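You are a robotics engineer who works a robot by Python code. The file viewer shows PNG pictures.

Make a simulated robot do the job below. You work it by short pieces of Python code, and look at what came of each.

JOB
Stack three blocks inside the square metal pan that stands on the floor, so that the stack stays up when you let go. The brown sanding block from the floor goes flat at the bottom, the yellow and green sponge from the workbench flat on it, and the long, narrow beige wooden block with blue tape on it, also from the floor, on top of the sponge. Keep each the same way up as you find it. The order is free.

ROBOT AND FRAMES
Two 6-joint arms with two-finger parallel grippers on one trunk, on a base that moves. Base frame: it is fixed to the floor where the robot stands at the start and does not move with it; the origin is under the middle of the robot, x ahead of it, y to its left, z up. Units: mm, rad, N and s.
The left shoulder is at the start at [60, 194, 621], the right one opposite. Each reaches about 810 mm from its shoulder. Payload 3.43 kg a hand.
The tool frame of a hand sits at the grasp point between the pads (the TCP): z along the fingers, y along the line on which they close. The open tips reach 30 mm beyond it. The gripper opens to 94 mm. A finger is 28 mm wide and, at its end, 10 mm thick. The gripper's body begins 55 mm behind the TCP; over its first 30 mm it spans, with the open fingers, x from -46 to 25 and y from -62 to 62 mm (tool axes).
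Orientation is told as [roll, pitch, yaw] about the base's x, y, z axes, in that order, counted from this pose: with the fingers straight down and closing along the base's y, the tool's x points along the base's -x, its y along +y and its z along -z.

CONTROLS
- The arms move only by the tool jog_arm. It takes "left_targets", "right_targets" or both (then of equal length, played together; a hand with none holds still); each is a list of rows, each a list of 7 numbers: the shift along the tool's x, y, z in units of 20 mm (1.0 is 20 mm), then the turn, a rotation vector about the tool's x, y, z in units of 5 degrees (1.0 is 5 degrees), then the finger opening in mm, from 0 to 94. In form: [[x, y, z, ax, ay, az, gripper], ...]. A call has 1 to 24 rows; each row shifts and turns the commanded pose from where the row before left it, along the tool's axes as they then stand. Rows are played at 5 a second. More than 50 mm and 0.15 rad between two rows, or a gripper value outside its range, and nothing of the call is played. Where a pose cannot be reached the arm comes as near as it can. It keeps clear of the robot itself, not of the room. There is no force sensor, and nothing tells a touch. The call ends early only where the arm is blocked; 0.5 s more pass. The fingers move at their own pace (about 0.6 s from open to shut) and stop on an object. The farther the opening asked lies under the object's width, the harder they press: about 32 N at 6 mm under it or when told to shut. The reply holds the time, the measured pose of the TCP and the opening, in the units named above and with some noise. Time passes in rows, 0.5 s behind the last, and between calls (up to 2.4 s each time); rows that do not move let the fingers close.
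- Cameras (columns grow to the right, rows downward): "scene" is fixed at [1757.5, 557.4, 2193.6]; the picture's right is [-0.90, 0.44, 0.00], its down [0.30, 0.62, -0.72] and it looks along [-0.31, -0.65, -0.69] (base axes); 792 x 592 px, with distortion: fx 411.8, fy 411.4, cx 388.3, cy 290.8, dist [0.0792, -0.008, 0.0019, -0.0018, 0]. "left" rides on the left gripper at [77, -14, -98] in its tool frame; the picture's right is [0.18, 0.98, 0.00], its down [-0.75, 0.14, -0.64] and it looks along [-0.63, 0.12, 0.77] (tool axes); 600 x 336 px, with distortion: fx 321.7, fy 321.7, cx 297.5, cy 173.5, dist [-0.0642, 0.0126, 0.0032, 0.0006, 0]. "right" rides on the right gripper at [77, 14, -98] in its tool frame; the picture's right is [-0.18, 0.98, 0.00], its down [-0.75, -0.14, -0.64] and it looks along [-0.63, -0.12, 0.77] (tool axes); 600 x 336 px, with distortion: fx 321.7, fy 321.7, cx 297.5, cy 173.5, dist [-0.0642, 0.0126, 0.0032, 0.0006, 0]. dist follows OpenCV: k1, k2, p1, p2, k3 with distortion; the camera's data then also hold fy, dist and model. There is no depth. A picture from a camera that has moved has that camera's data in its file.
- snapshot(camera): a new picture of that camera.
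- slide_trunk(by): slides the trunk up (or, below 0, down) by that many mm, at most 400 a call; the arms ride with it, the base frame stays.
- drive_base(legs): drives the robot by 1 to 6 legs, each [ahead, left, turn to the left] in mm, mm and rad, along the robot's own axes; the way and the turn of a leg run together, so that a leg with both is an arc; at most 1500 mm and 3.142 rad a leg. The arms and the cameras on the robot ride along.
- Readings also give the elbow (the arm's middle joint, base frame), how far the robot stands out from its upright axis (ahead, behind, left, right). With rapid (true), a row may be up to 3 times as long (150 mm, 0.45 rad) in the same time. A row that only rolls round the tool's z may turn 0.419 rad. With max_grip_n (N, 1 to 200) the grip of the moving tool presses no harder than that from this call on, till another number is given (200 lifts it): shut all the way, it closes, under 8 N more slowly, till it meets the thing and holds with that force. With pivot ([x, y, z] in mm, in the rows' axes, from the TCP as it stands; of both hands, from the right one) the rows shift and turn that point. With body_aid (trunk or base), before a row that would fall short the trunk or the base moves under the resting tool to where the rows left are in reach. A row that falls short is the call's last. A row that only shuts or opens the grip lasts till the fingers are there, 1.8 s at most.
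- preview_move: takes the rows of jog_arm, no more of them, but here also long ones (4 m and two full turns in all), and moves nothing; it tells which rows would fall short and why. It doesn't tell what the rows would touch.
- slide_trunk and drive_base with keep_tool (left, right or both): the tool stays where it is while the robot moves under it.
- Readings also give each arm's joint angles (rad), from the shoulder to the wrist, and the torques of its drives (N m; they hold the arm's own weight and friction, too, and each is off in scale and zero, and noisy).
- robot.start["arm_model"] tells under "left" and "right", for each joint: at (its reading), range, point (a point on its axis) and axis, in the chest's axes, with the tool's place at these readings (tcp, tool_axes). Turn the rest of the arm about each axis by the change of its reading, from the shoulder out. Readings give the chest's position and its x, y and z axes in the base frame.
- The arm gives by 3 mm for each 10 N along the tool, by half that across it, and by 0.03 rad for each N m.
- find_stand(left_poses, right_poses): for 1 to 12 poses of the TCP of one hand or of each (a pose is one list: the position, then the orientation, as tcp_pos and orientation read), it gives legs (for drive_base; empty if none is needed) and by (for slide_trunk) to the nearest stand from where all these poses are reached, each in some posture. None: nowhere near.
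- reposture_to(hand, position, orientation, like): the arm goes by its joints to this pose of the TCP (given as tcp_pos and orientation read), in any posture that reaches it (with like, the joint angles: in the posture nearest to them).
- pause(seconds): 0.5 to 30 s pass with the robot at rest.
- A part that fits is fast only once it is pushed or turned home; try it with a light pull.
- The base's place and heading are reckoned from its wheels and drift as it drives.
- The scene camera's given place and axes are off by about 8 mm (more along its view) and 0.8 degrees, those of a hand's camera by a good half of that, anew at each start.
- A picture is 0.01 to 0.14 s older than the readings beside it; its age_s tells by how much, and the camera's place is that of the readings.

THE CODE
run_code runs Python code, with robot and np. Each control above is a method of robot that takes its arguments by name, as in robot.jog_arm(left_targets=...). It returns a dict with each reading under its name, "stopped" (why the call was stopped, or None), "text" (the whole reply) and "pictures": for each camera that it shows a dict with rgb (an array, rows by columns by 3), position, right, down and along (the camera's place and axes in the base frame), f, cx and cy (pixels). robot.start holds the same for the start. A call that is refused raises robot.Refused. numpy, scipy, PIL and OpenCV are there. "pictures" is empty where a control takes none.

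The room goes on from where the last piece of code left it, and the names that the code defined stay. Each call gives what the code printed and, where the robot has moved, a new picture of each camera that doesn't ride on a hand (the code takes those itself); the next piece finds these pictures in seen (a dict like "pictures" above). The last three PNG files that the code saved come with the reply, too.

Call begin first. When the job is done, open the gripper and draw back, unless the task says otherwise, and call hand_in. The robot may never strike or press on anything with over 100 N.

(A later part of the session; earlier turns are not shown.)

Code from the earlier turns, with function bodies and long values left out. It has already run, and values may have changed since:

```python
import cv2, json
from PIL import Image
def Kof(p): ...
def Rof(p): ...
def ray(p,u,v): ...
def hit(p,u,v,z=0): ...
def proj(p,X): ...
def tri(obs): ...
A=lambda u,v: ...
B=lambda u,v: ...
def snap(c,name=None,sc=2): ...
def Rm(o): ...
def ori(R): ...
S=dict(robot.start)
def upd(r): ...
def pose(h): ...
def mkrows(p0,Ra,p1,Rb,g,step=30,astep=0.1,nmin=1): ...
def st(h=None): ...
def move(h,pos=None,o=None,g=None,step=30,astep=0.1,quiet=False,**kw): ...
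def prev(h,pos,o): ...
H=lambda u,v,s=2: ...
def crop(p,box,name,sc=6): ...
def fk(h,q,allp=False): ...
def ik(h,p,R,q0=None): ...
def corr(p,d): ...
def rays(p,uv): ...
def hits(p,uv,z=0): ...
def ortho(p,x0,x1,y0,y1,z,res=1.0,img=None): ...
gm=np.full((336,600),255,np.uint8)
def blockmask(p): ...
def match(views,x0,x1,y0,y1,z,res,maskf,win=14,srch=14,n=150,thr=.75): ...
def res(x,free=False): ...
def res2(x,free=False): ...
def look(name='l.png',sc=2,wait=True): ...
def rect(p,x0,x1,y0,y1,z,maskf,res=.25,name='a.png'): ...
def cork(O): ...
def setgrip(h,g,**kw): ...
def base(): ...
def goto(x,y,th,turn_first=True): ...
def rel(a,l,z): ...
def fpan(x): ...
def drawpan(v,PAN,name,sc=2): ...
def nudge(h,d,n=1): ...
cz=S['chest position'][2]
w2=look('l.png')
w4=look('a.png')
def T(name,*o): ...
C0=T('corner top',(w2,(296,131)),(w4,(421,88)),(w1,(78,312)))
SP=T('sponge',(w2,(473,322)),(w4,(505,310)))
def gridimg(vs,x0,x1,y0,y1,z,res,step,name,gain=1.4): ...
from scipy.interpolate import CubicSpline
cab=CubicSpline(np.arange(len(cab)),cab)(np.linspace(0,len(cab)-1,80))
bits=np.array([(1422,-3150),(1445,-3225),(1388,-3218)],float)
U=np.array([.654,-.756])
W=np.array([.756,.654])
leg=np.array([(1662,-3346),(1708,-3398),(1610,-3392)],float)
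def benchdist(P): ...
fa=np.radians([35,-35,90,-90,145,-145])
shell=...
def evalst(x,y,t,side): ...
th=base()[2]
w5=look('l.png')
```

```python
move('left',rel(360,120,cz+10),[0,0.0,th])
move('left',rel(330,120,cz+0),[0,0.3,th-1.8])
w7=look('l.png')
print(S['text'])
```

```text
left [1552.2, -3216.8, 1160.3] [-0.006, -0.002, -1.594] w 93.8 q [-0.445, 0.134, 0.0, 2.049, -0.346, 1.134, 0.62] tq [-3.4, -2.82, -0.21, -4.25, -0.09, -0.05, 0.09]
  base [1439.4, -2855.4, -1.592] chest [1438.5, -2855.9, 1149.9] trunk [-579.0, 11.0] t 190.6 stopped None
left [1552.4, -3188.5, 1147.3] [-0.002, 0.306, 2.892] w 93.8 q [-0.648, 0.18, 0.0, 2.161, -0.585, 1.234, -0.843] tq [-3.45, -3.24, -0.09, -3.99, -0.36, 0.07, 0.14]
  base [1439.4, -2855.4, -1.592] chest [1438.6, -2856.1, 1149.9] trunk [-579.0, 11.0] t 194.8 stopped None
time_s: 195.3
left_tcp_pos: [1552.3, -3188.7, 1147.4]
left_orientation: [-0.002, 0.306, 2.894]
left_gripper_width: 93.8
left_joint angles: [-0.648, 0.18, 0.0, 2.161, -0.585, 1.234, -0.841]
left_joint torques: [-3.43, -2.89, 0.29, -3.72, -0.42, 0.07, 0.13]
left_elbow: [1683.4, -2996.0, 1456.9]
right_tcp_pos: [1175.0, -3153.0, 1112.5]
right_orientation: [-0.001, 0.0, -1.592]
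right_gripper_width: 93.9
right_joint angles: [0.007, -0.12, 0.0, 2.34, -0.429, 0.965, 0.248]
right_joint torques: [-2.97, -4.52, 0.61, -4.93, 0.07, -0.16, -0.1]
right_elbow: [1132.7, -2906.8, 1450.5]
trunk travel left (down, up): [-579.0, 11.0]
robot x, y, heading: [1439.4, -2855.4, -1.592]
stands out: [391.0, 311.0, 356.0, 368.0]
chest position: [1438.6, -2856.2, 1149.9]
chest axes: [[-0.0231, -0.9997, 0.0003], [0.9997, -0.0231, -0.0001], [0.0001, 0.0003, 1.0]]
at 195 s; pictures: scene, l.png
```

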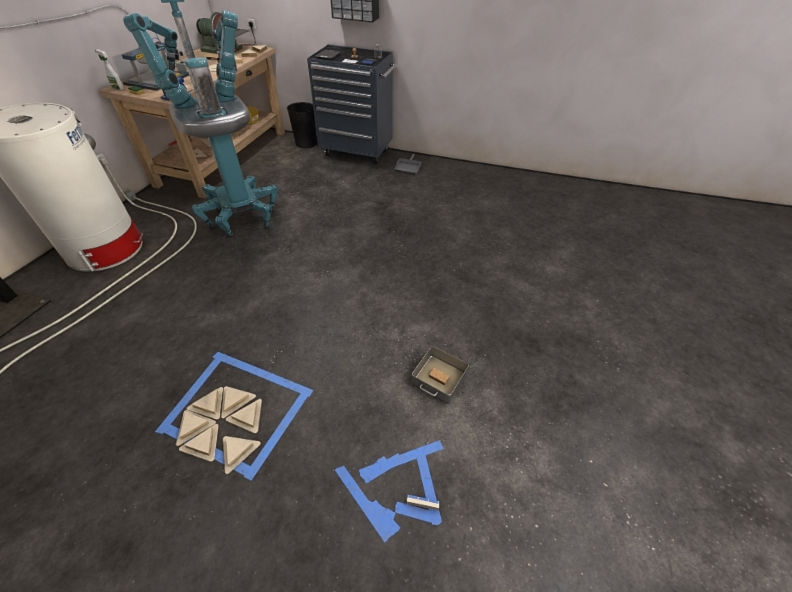

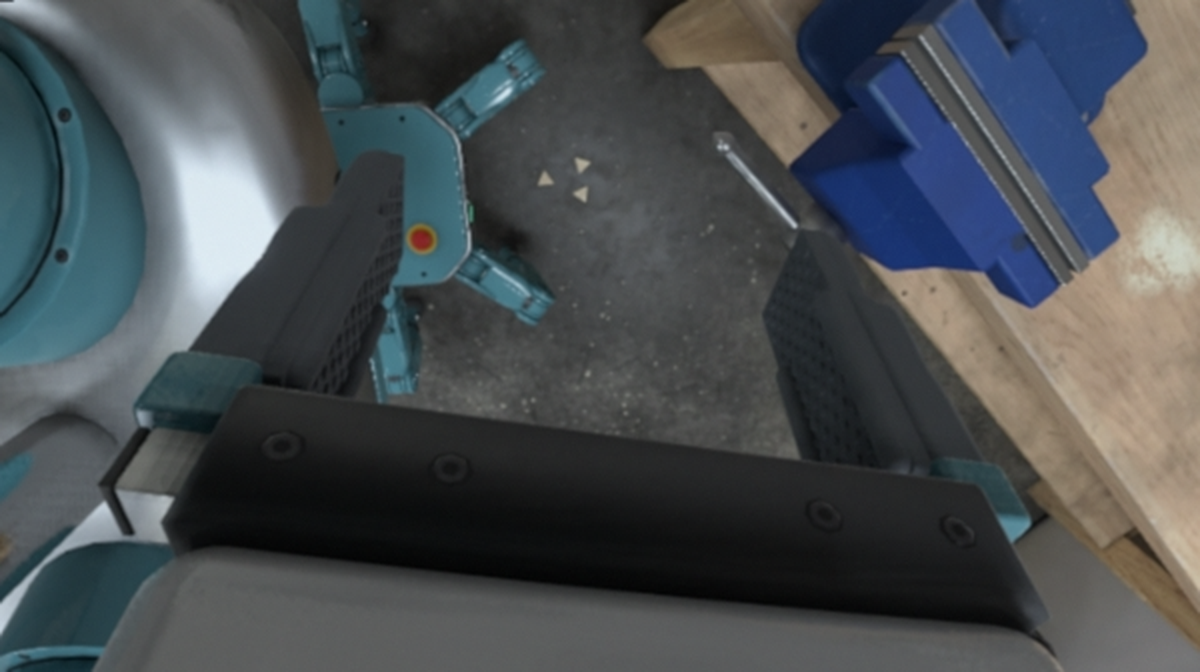

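```python
def torel(P):
    b=base();d=np.array(P)[:2]-b[:2];return np.array([d@[np.cos(b[2]),np.sin(b[2])],d@[-np.sin(b[2]),np.cos(b[2])],P[2]])
for z in(920,960): print(z,[torel(hit(w7,*H(*q),z)).round() for q in[(336,175),(320,110),(285,40),(250,0)]])
print('handle',torel(hit(w7,*H(716,135),922)),'leg',torel(hit(w7,*H(645,38),0)),'knee',torel(hit(w7,*H(545,70),180)),'corner',torel(C0))
```

```text
920 [array([205., 123., 920.]), array([202., 157., 920.]), array([191., 191., 920.]), array([178., 211., 920.])]
960 [array([218., 128., 960.]), array([216., 158., 960.]), array([206., 188., 960.]), array([194., 206., 960.])]
handle [409.258 133.212 922.   ] leg [492.125 225.736   0.   ] knee [309.082 176.753 180.   ] corner [424.6   230.207 876.615]
at 195 s; pictures: none, as the robot has not moved
```

```python
move('left',rel(360,200,cz+20),[0,0.0,th])
r=upd(robot.drive_base(legs=[[135,10,0]]));st('left')
move('left',[1750,-3380,1130],[0,0.0,-1.2])
s1=look('l.png')
move('left',[1770,-3480,1090],[0,0.0,-1.0])
s2=look('r.png')
```

```text
left [1632.0, -3221.0, 1170.8] [-0.002, 0.007, -1.595] w 93.8 q [-0.232, 0.023, 0.0, 2.042, -0.363, 1.19, 0.389] tq [-2.78, -3.12, 0.16, -3.73, -0.08, -0.18, 0.14]
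  base [1439.4, -2855.4, -1.592] chest [1438.8, -2858.4, 1149.1] trunk [-579.0, 11.0] t 199.4 stopped None
left [1638.8, -3356.1, 1171.1] [-0.001, 0.007, -1.597] w 93.8 q [-0.232, 0.023, 0.0, 2.042, -0.365, 1.19, 0.386] tq [-3.72, -2.99, 0.18, -4.02, -0.25, 0.01, 0.21]
  base [1446.6, -2993.7, -1.593] chest [1445.1, -2995.3, 1150.1] trunk [-579.0, 11.0] t 202.4 stopped None
left [1750.2, -3379.3, 1131.2] [0.0, -0.003, -1.202] w 93.8 q [0.15, 0.066, 0.0, 1.988, -0.4, 1.066, 0.433] tq [-4.01, -5.17, 0.09, -3.28, -0.25, -0.1, 0.21]
  base [1446.6, -2994.0, -1.593] chest [1447.0, -2994.5, 1150.0] trunk [-579.0, 11.0] t 204.1 stopped None
left [1769.8, -3480.4, 1088.0] [0.002, 0.004, -0.998] w 93.8 q [0.195, 0.415, 0.0, 1.621, -0.393, 1.072, 0.586] tq [-4.91, -8.0, 0.32, -3.95, -0.13, -0.22, 0.14]
  base [1446.6, -2993.9, -1.593] chest [1446.6, -2994.2, 1150.0] trunk [-579.0, 11.0] t 205.8 stopped None
at 206 s; pictures: scene, l.png, r.png
```

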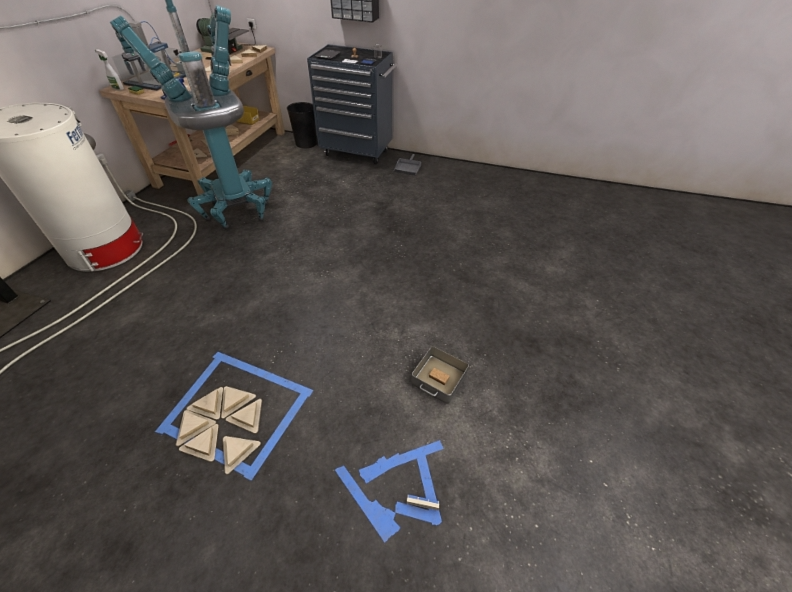

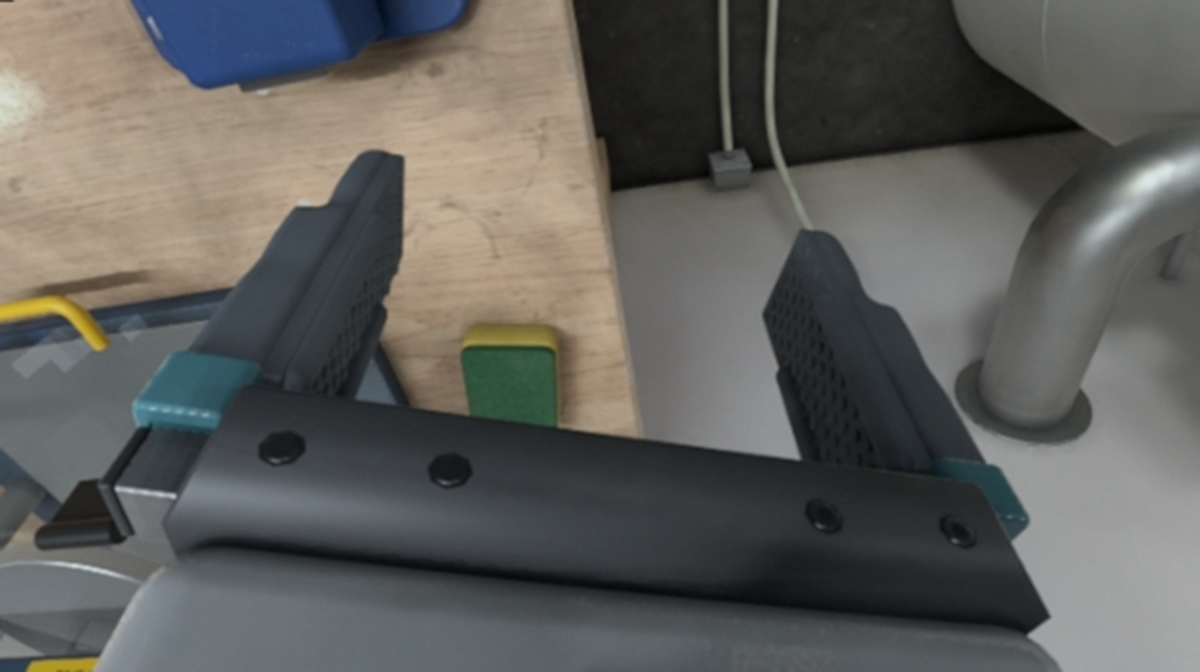

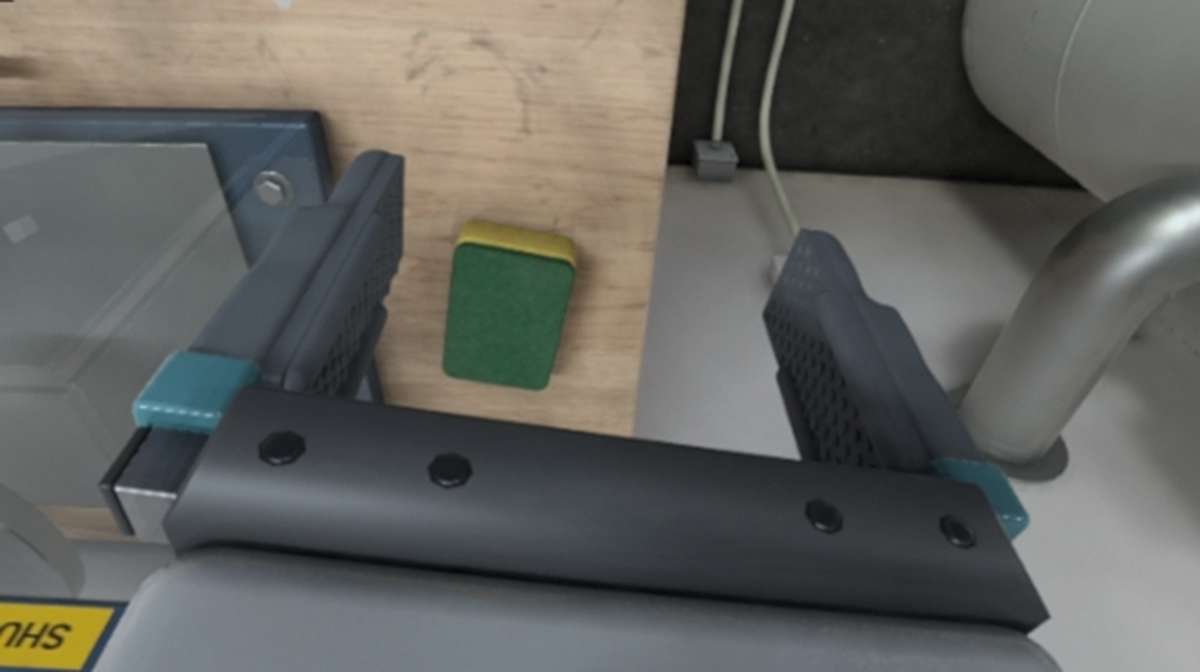

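```python
def green(O):
    h=cv2.cvtColor(O,cv2.COLOR_RGB2HSV);return (h[...,1]>80)&(h[...,0]>50)&(h[...,0]<90)&(h[...,2]>35)
T('sp near edge',(s1,(509,347)),(s2,(515,252)))
T('spot',(s1,(497,255)),(s2,(527,130)))
print(rect(s2,1740,1940,-3720,-3500,910,green,name='a.png'))
move('left',[1810,-3440,1060],[0,-0.6,-1.15])
s3=look('l.png')
move('left',[1730,-3460,1060],[0,-0.6,-0.9])
s4=look('r.png')
```

```text
sp near edge [ 1805. -3578.   910.] [[np.float64(-0.1), np.float64(-0.1)], [np.float64(0.1), np.float64(0.2)]]
spot [ 1771. -3532.   887.] [[np.float64(0.5), np.float64(0.4)], [np.float64(-0.6), np.float64(-0.6)]]
(array([ 1830.017, -3617.793], dtype=float32), np.float32(-1.0286077), np.float32(94.304), np.float32(62.195007))
left [1810.4, -3437.5, 1061.0] [-0.001, -0.604, -1.148] w 93.8 q [0.335, 0.14, 0.0, 2.3, -1.733, 0.325, 1.623] tq [-3.24, -5.13, 0.16, -3.55, -0.42, -0.19, 0.15]
  base [1446.6, -2994.0, -1.593] chest [1447.2, -2993.5, 1150.1] trunk [-579.0, 11.0] t 208.5 stopped None
left [1730.3, -3461.9, 1058.0] [0.002, -0.602, -0.899] w 93.8 q [-0.01, 0.293, 0.0, 2.253, -1.555, 0.681, 1.957] tq [-4.06, -5.69, 0.49, -2.78, -0.56, -0.07, 0.04]
  base [1446.6, -2993.9, -1.593] chest [1446.4, -2993.9, 1150.4] trunk [-579.0, 11.0] t 210.2 stopped None
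at 211 s; pictures: scene, a.png, l.png, r.png
```

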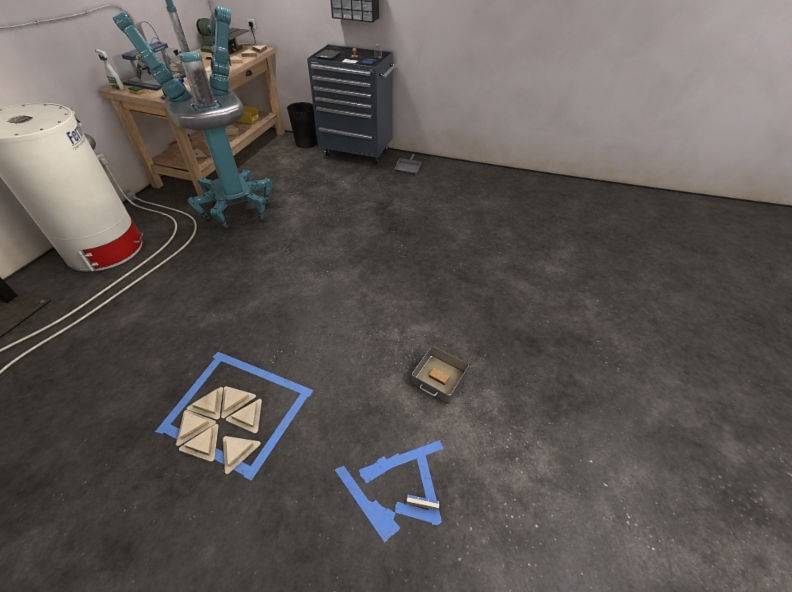

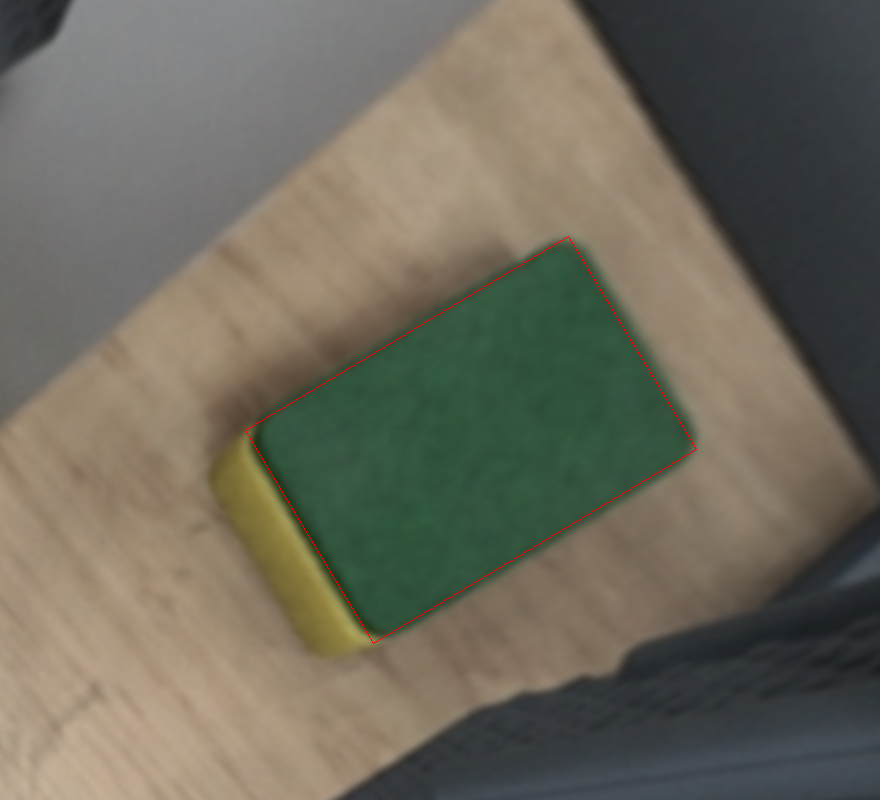

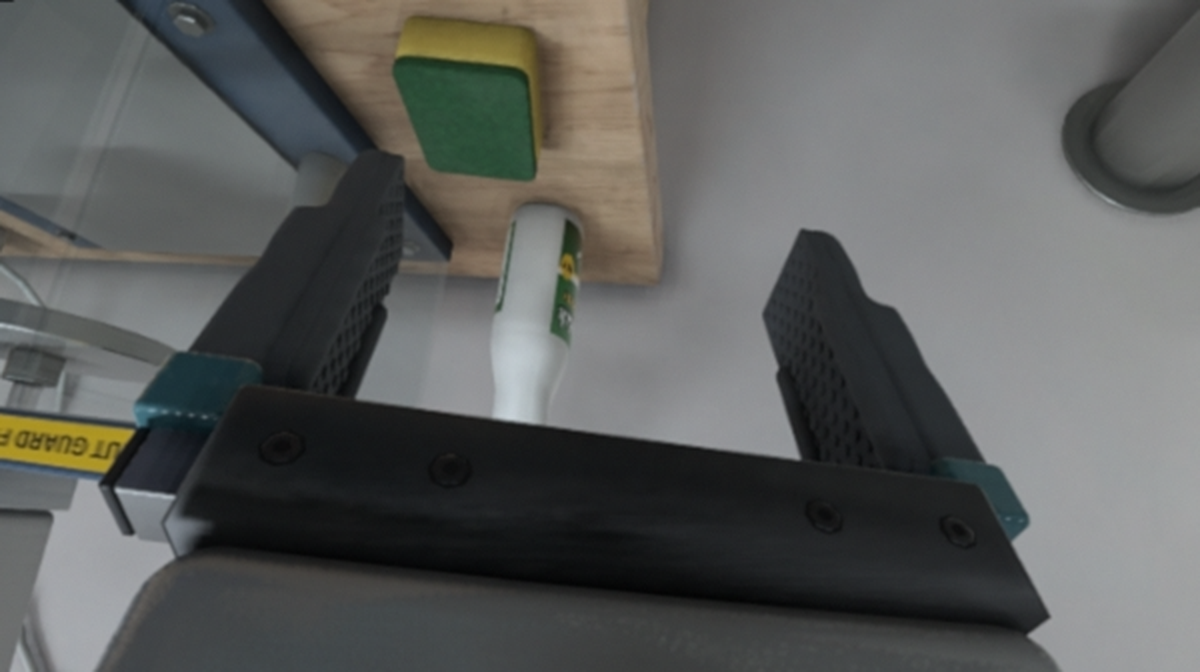

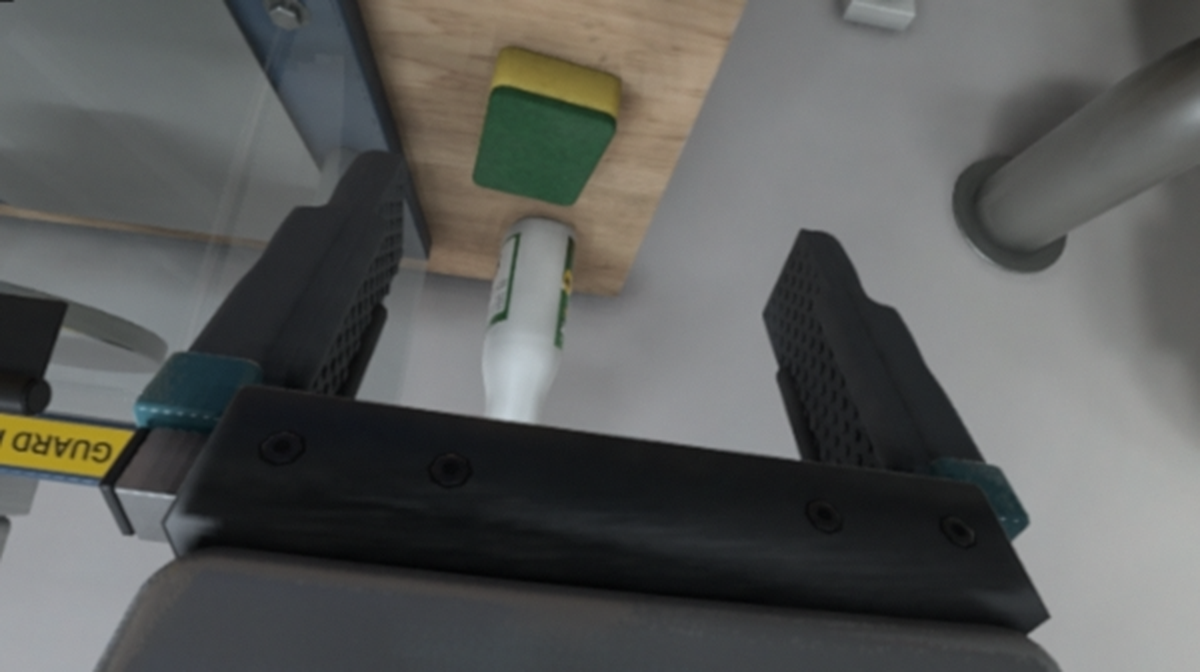

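```python
SPc=np.array([1830,-3617.8]);SY=-1.0286
def sp(P): d=P[:2]-SPc;return np.array([d@[np.cos(SY),np.sin(SY)],d@[-np.sin(SY),np.cos(SY)],P[2]]).round()
print(sp(T('bolt',(s2,(273,189)),(s3,(190,18)),(s4,(287,12)))))
print(sp(T('press far',(s3,(451,258)),(s4,(428,258)))))
print('press near',sp(hit(s2,*H(318,110),892)))
print(sp(T('bench far',(s3,(658,285)),(s4,(619,294)))))
print('bottle',sp(hit(s3,*H(545,204),878)),sp(hit(s4,*H(545,218),878)))
print(sp(T('sp far corner',(s2,(445,374)),(s3,(431,169)),(s4,(473,183)))))
print(sp(T('sp far corner',(s2,(545,388)),(s3,(535,180)),(s4,(571,205)))))
print(sp(T('sp near bottom',(s2,(519,228)),(s3,(470,21)),(s4,(562,60)))))
gm2=gm
mm=match([s1,s2,s3,s4],1640,1990,-3750,-3400,878,0.7,lambda v:gm&(((cv2.cvtColor(v['rgb'],cv2.COLOR_RGB2HSV)[...,0]<20)&(cv2.cvtColor(v['rgb'],cv2.COLOR_RGB2HSV)[...,1]>35)).astype(np.uint8)*255),thr=.8)
V=[s1,s2,s3,s4];zz=[(int(m[0]),int(m[1]),tri([(V[int(m[0])],*m[2:4]),(V[int(m[1])],*m[4:6])])[0][2]) for m in mm]
zz=np.array(zz)
for i in range(4):
  for j in range(4):
    s_=(zz[:,0]==i)&(zz[:,1]==j)
    if s_.any():print(i,j,s_.sum(),np.median(zz[s_,2]))
for v,n in((s3,'l.png'),(s4,'r.png')):
    a=v['rgb'][0:230,0:300].astype(float);a=np.clip((a-60)*3,0,255).astype(np.uint8);Image.fromarray(a).resize((1200,920),Image.BICUBIC).save(n)
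prev('left',[1830,-3618,1000],[0,0,SY])
```

```text
bolt [ 1696. -3636.   904.] [[np.float64(0.6), np.float64(0.8)], [np.float64(-1.1), np.float64(-0.4)], [np.float64(0.2), np.float64(-0.3)]]
[ -54. -124.  904.]
press far [ 1903. -3842.   894.] [[np.float64(-0.0), np.float64(0.2)], [np.float64(0.0), np.float64(-0.2)]]
[230. -53. 894.]
press near [ -95. -105.  892.]
bench far [ 2082. -3779.   879.] [[np.float64(0.2), np.float64(-1.1)], [np.float64(-0.2), np.float64(1.1)]]
[268. 133. 879.]
bottle [140.  30. 878.] [138.  29. 878.]
sp far corner [ 1828. -3673.   912.] [[np.float64(-0.3), np.float64(0.3)], [np.float64(-0.3), np.float64(-0.4)], [np.float64(0.6), np.float64(0.1)]]
[ 46. -30. 912.]
sp far corner [ 1880. -3640.   912.] [[np.float64(-0.0), np.float64(0.8)], [np.float64(-0.8), np.float64(-0.8)], [np.float64(0.7), np.float64(0.1)]]
[ 45.  31. 912.]
sp near bottom [ 1807. -3580.   882.] [[np.float64(0.4), np.float64(1.1)], [np.float64(-1.4), np.float64(-1.0)], [np.float64(0.8), np.float64(-0.2)]]
[-44.  -0. 882.]
0 1 73 888.0595898062031
0 2 19 881.4789019874615
0 3 25 884.6648983034752
1 2 27 883.5203530218903
1 3 32 882.6805213240409
2 3 51 879.6542582290641
every row is in reach
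at 211 s; pictures: scene, l.png, r.png
```

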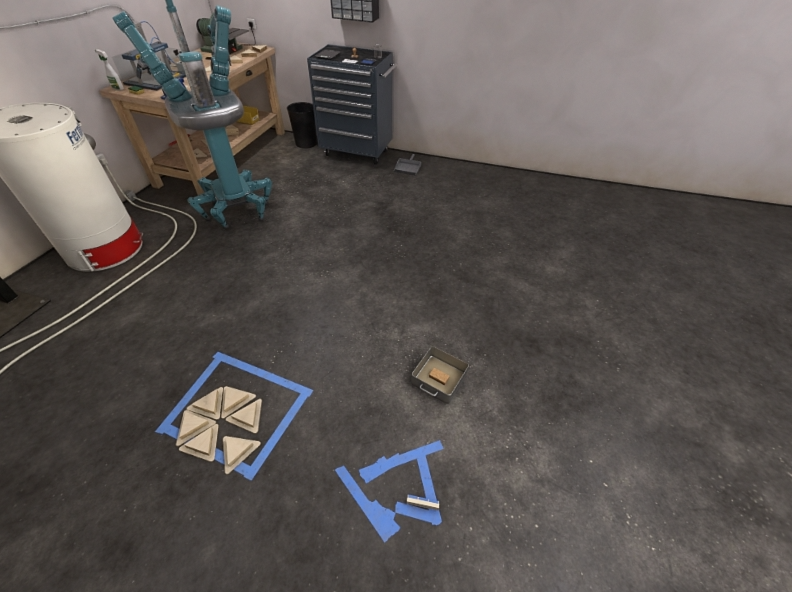

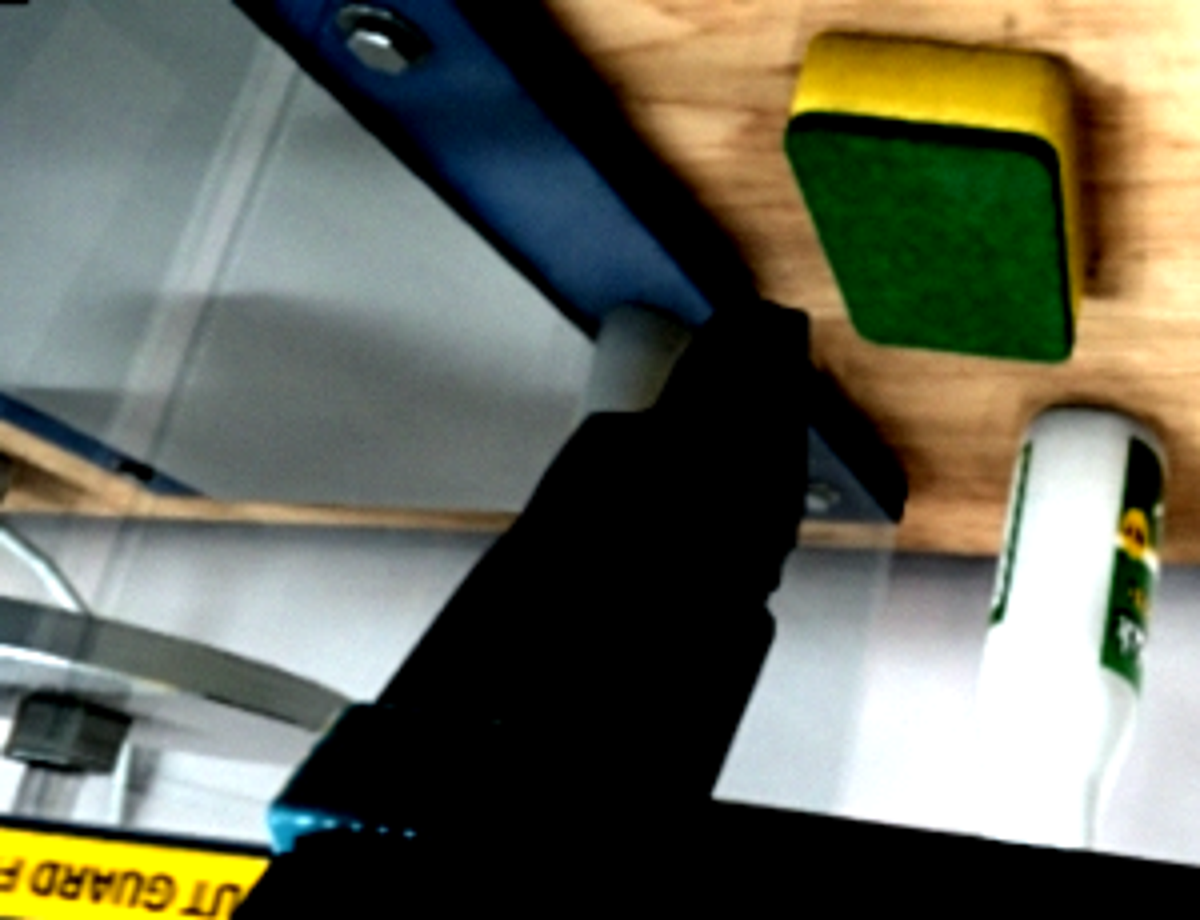

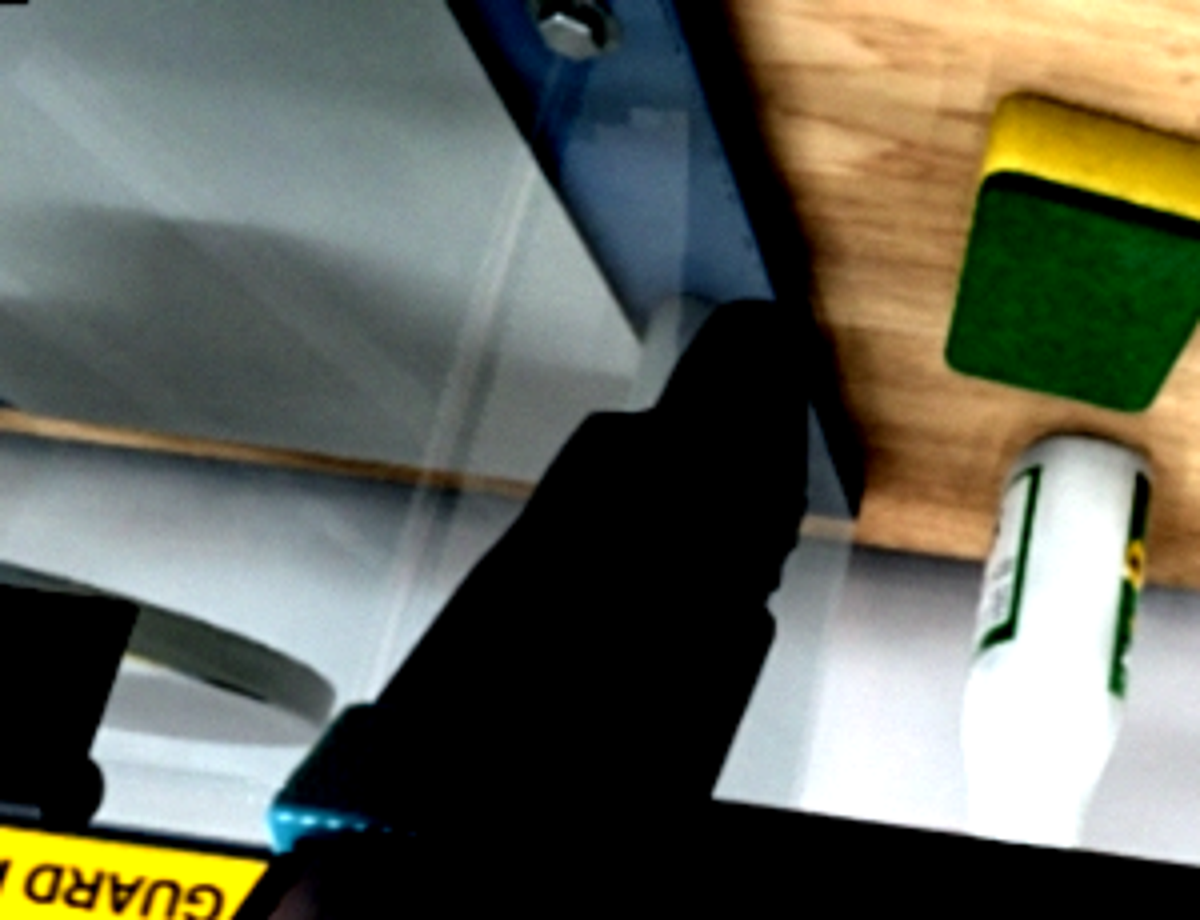

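```python
def spw(a,l,z): return np.array([*(SPc+a*np.array([np.cos(SY),np.sin(SY)])+l*np.array([-np.sin(SY),np.cos(SY)])),z])
move('left',spw(-130,20,1030),[0,0,SY],g=88)
move('left',spw(-50,10,990),[0,0,SY],step=15)
s5=look('l.png')
print(rect(s5,1740,1940,-3720,-3500,911,green,name='a.png'))
```

```text
left [1779.4, -3495.1, 1031.3] [-0.005, 0.005, -1.031] w 88.2 q [0.257, 0.538, 0.0, 1.606, -0.412, 0.953, 0.539] tq [-5.38, -8.26, 0.2, -3.3, -0.21, -0.16, 0.21]
  base [1446.6, -2993.9, -1.593] chest [1446.5, -2994.4, 1150.4] trunk [-579.0, 11.0] t 212.6 stopped None
left [1815.4, -3570.1, 990.2] [0.0, 0.0, -1.024] w 88.2 q [0.305, 0.836, 0.0, 1.148, -0.38, 1.08, 0.435] tq [-6.51, -11.01, 0.17, -3.17, -0.2, -0.19, 0.14]
  base [1446.6, -2994.0, -1.593] chest [1446.6, -2994.9, 1150.4] trunk [-579.0, 11.0] t 214.4 stopped None
(array([ 1830.505, -3618.219], dtype=float32), np.float32(-1.0248106), np.float32(94.08352), np.float32(62.82778))
at 215 s; pictures: scene, l.png, a.png
```

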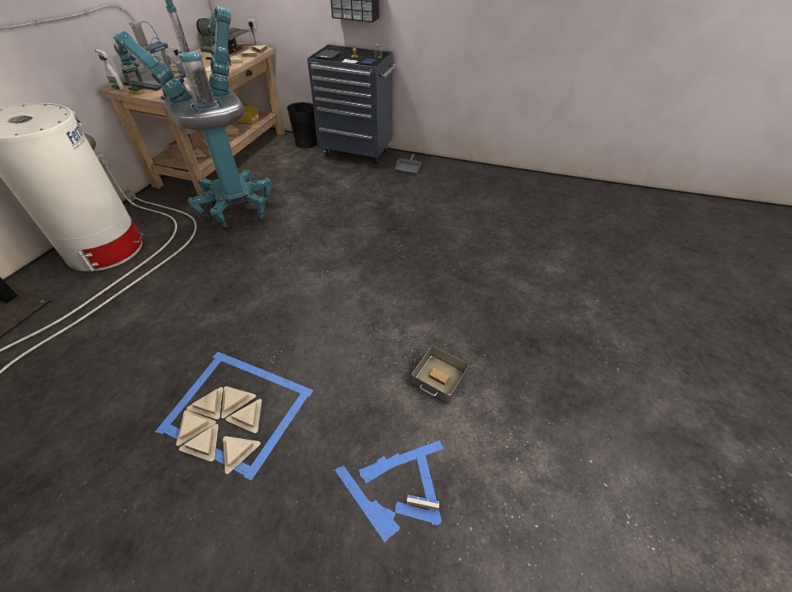

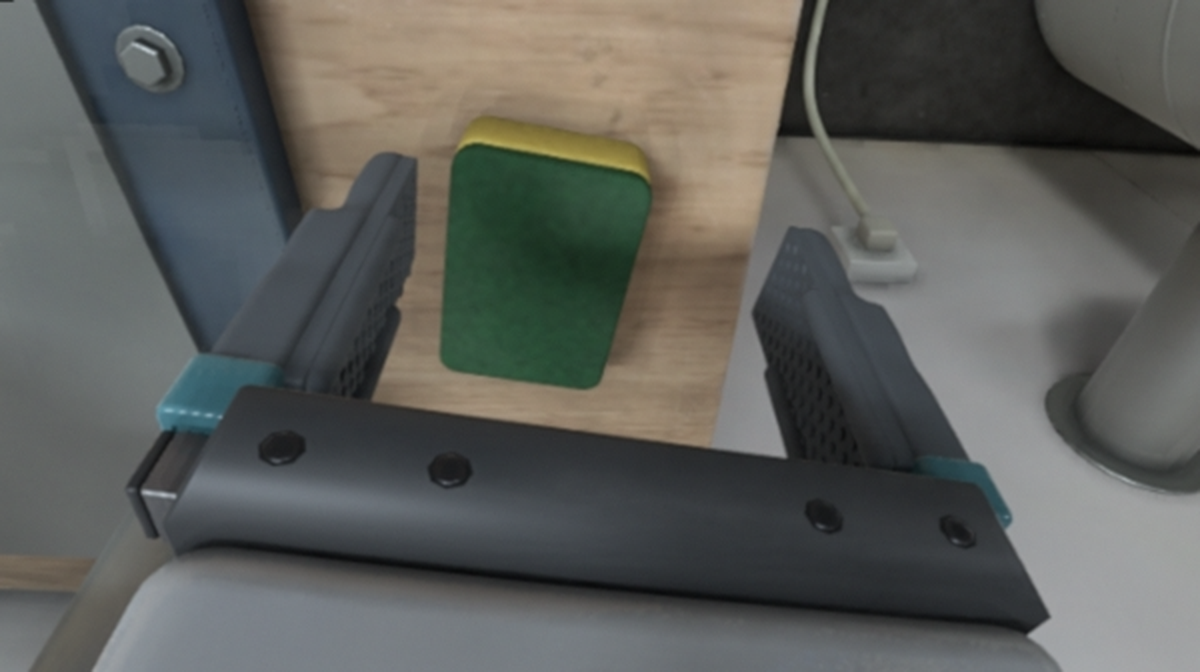

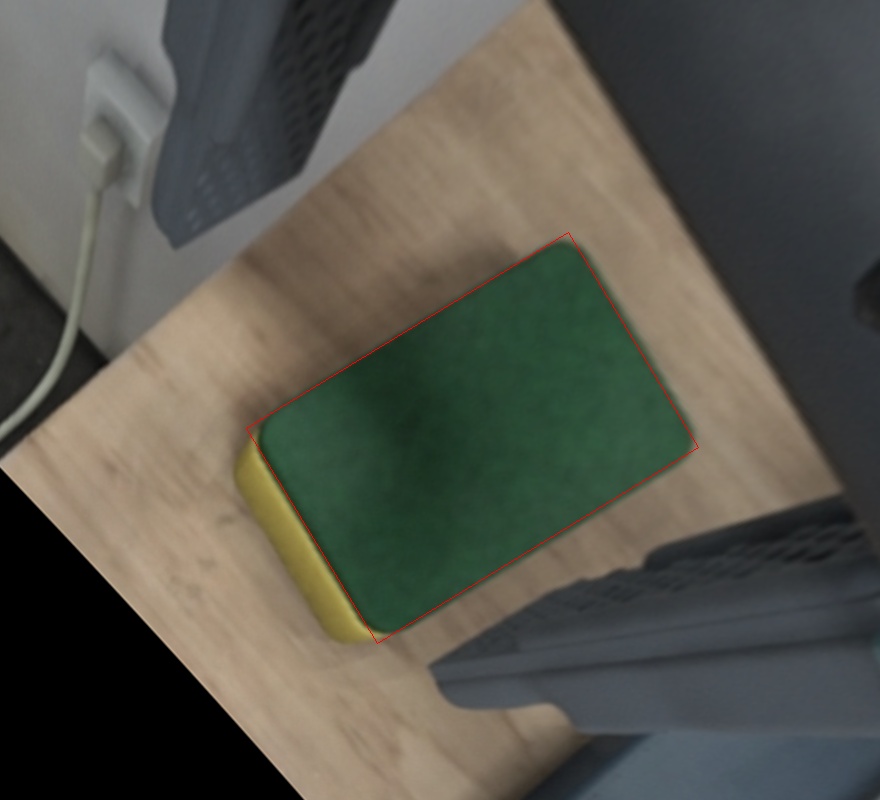

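```python
SPc=np.array([1830.5,-3618.2]);SY=-1.026
move('left',spw(-2,0,960),[0,0,SY],step=10,g=84)
s6=look('r.png')
c_,y_,L_,W_=rect(s6,1740,1940,-3720,-3500,911,green,name='a.png');print(c_,y_,L_,W_)
if np.linalg.norm(c_-SPc)<4 and not S['stopped']:
    move('left',spw(-2,0,918),[0,0,SY],step=7)
    s7=look('l.png')
```

```text
left [1828.3, -3617.0, 960.5] [0.0, -0.002, -1.024] w 84.1 q [0.323, 1.108, 0.0, 0.684, -0.351, 1.251, 0.342] tq [-6.97, -11.72, 0.02, -3.81, -0.17, -0.14, 0.15]
  base [1446.6, -2994.0, -1.593] chest [1446.7, -2994.4, 1150.4] trunk [-579.0, 11.0] t 216.6 stopped None
[ 1830.234 -3618.79 ] -1.0261468 93.88455 63.1652
left [1829.3, -3614.6, 917.0] [0.008, 0.001, -1.032] w 84.1 q [0.346, 1.185, 0.0, 0.665, -0.363, 1.196, 0.335] tq [-7.28, -11.72, 0.22, -3.56, -0.1, -0.1, 0.11]
  base [1446.6, -2994.0, -1.593] chest [1446.6, -2994.7, 1150.4] trunk [-579.0, 11.0] t 219.1 stopped None
at 220 s; pictures: scene, r.png, a.png, l.png
```

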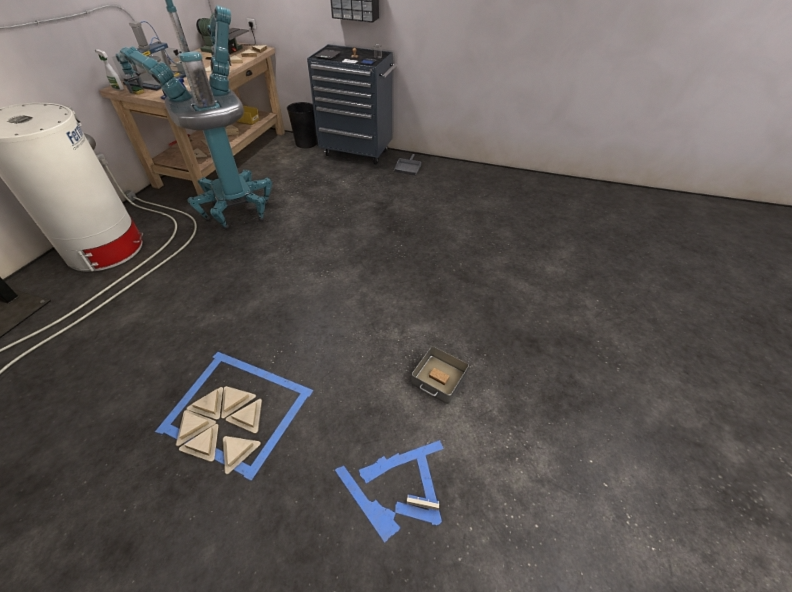

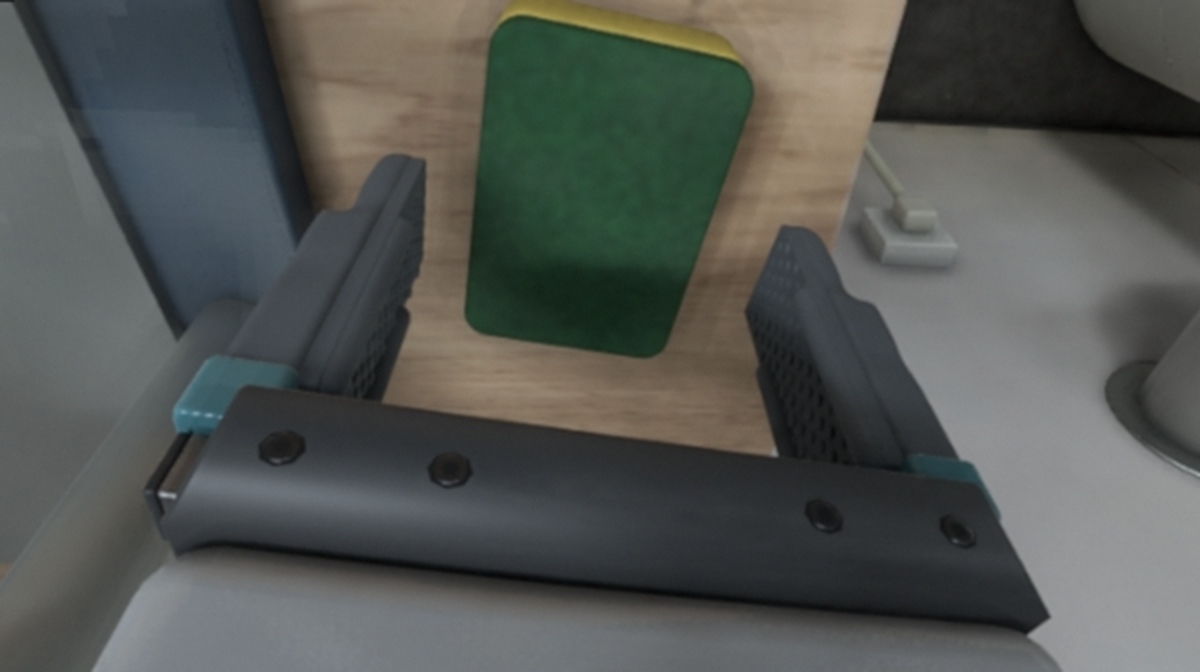

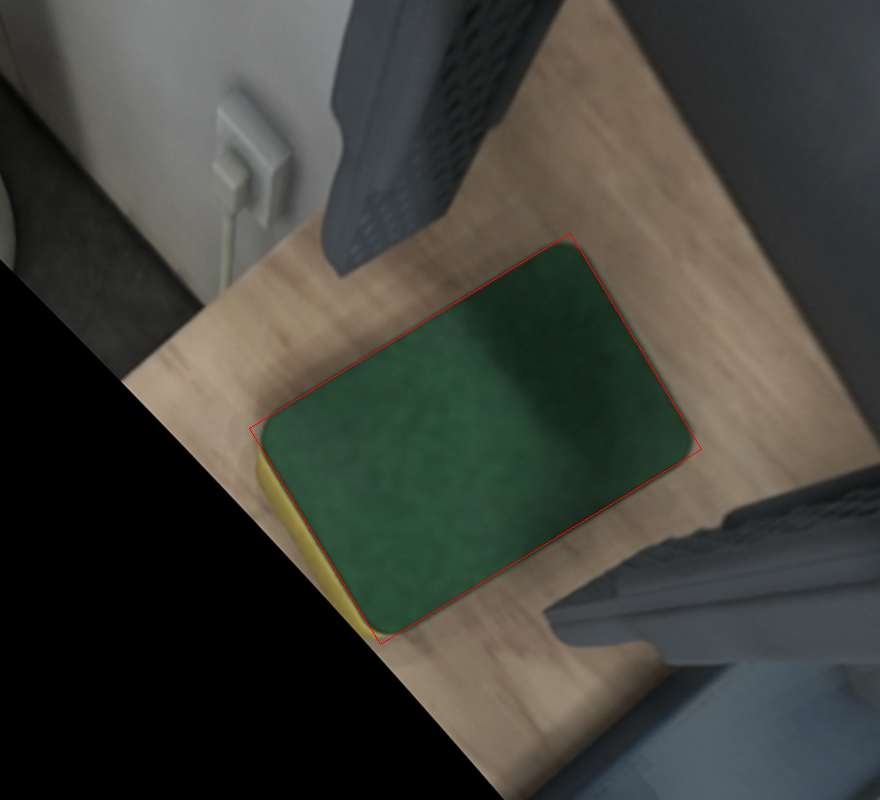

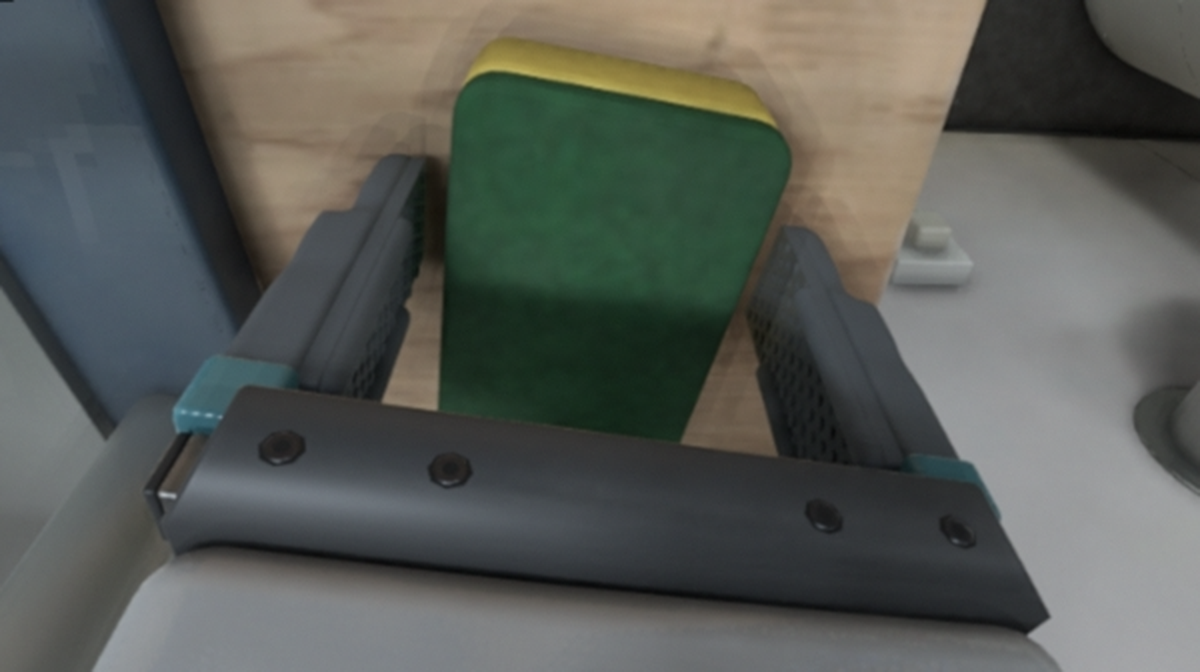

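```python
setgrip('left',0,max_grip_n=8)
upd(robot.pause(seconds=0.6));st('left')
g_sp=pose('left')
sg=look('r.png')
move('left',spw(-6,2,945),[0,0,SY],step=7)
move('left',spw(-60,15,1000),[0,0,SY],step=15)
sl=look('l.png')
```

```text
left [1830.0, -3616.2, 917.1] [0.008, 0.001, -1.032] w 54.3 q [0.346, 1.185, 0.0, 0.667, -0.363, 1.196, 0.337] tq [-7.3, -11.57, -0.08, -4.13, -0.14, -0.09, 0.13]
  base [1446.6, -2994.0, -1.593] chest [1446.7, -2994.6, 1150.4] trunk [-579.0, 11.0] t 222.5 stopped None
left [1830.0, -3616.2, 917.1] [0.008, 0.001, -1.032] w 54.3 q [0.346, 1.185, 0.0, 0.667, -0.363, 1.196, 0.337] tq [-7.53, -11.93, 0.32, -4.09, -0.2, -0.13, 0.16]
  base [1446.6, -2994.0, -1.593] chest [1446.7, -2994.7, 1150.4] trunk [-579.0, 11.0] t 223.1 stopped None
left [1828.0, -3610.7, 945.8] [-0.004, 0.005, -1.026] w 53.1 q [0.335, 1.105, 0.0, 0.738, -0.349, 1.206, 0.347] tq [-7.25, -12.2, 0.35, -4.58, -0.05, -0.04, 0.06]
  base [1446.6, -2994.0, -1.593] chest [1446.8, -2994.7, 1150.4] trunk [-579.0, 11.0] t 225.1 stopped None
left [1812.6, -3559.1, 1001.3] [0.002, -0.006, -1.022] w 53.1 q [0.302, 0.78, 0.0, 1.225, -0.389, 1.056, 0.449] tq [-6.6, -10.11, 0.16, -4.06, -0.07, -0.11, 0.14]
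  base [1446.6, -2994.0, -1.593] chest [1446.6, -2994.6, 1150.4] trunk [-579.0, 11.0] t 226.7 stopped None
at 227 s; pictures: scene, r.png, l.png
```

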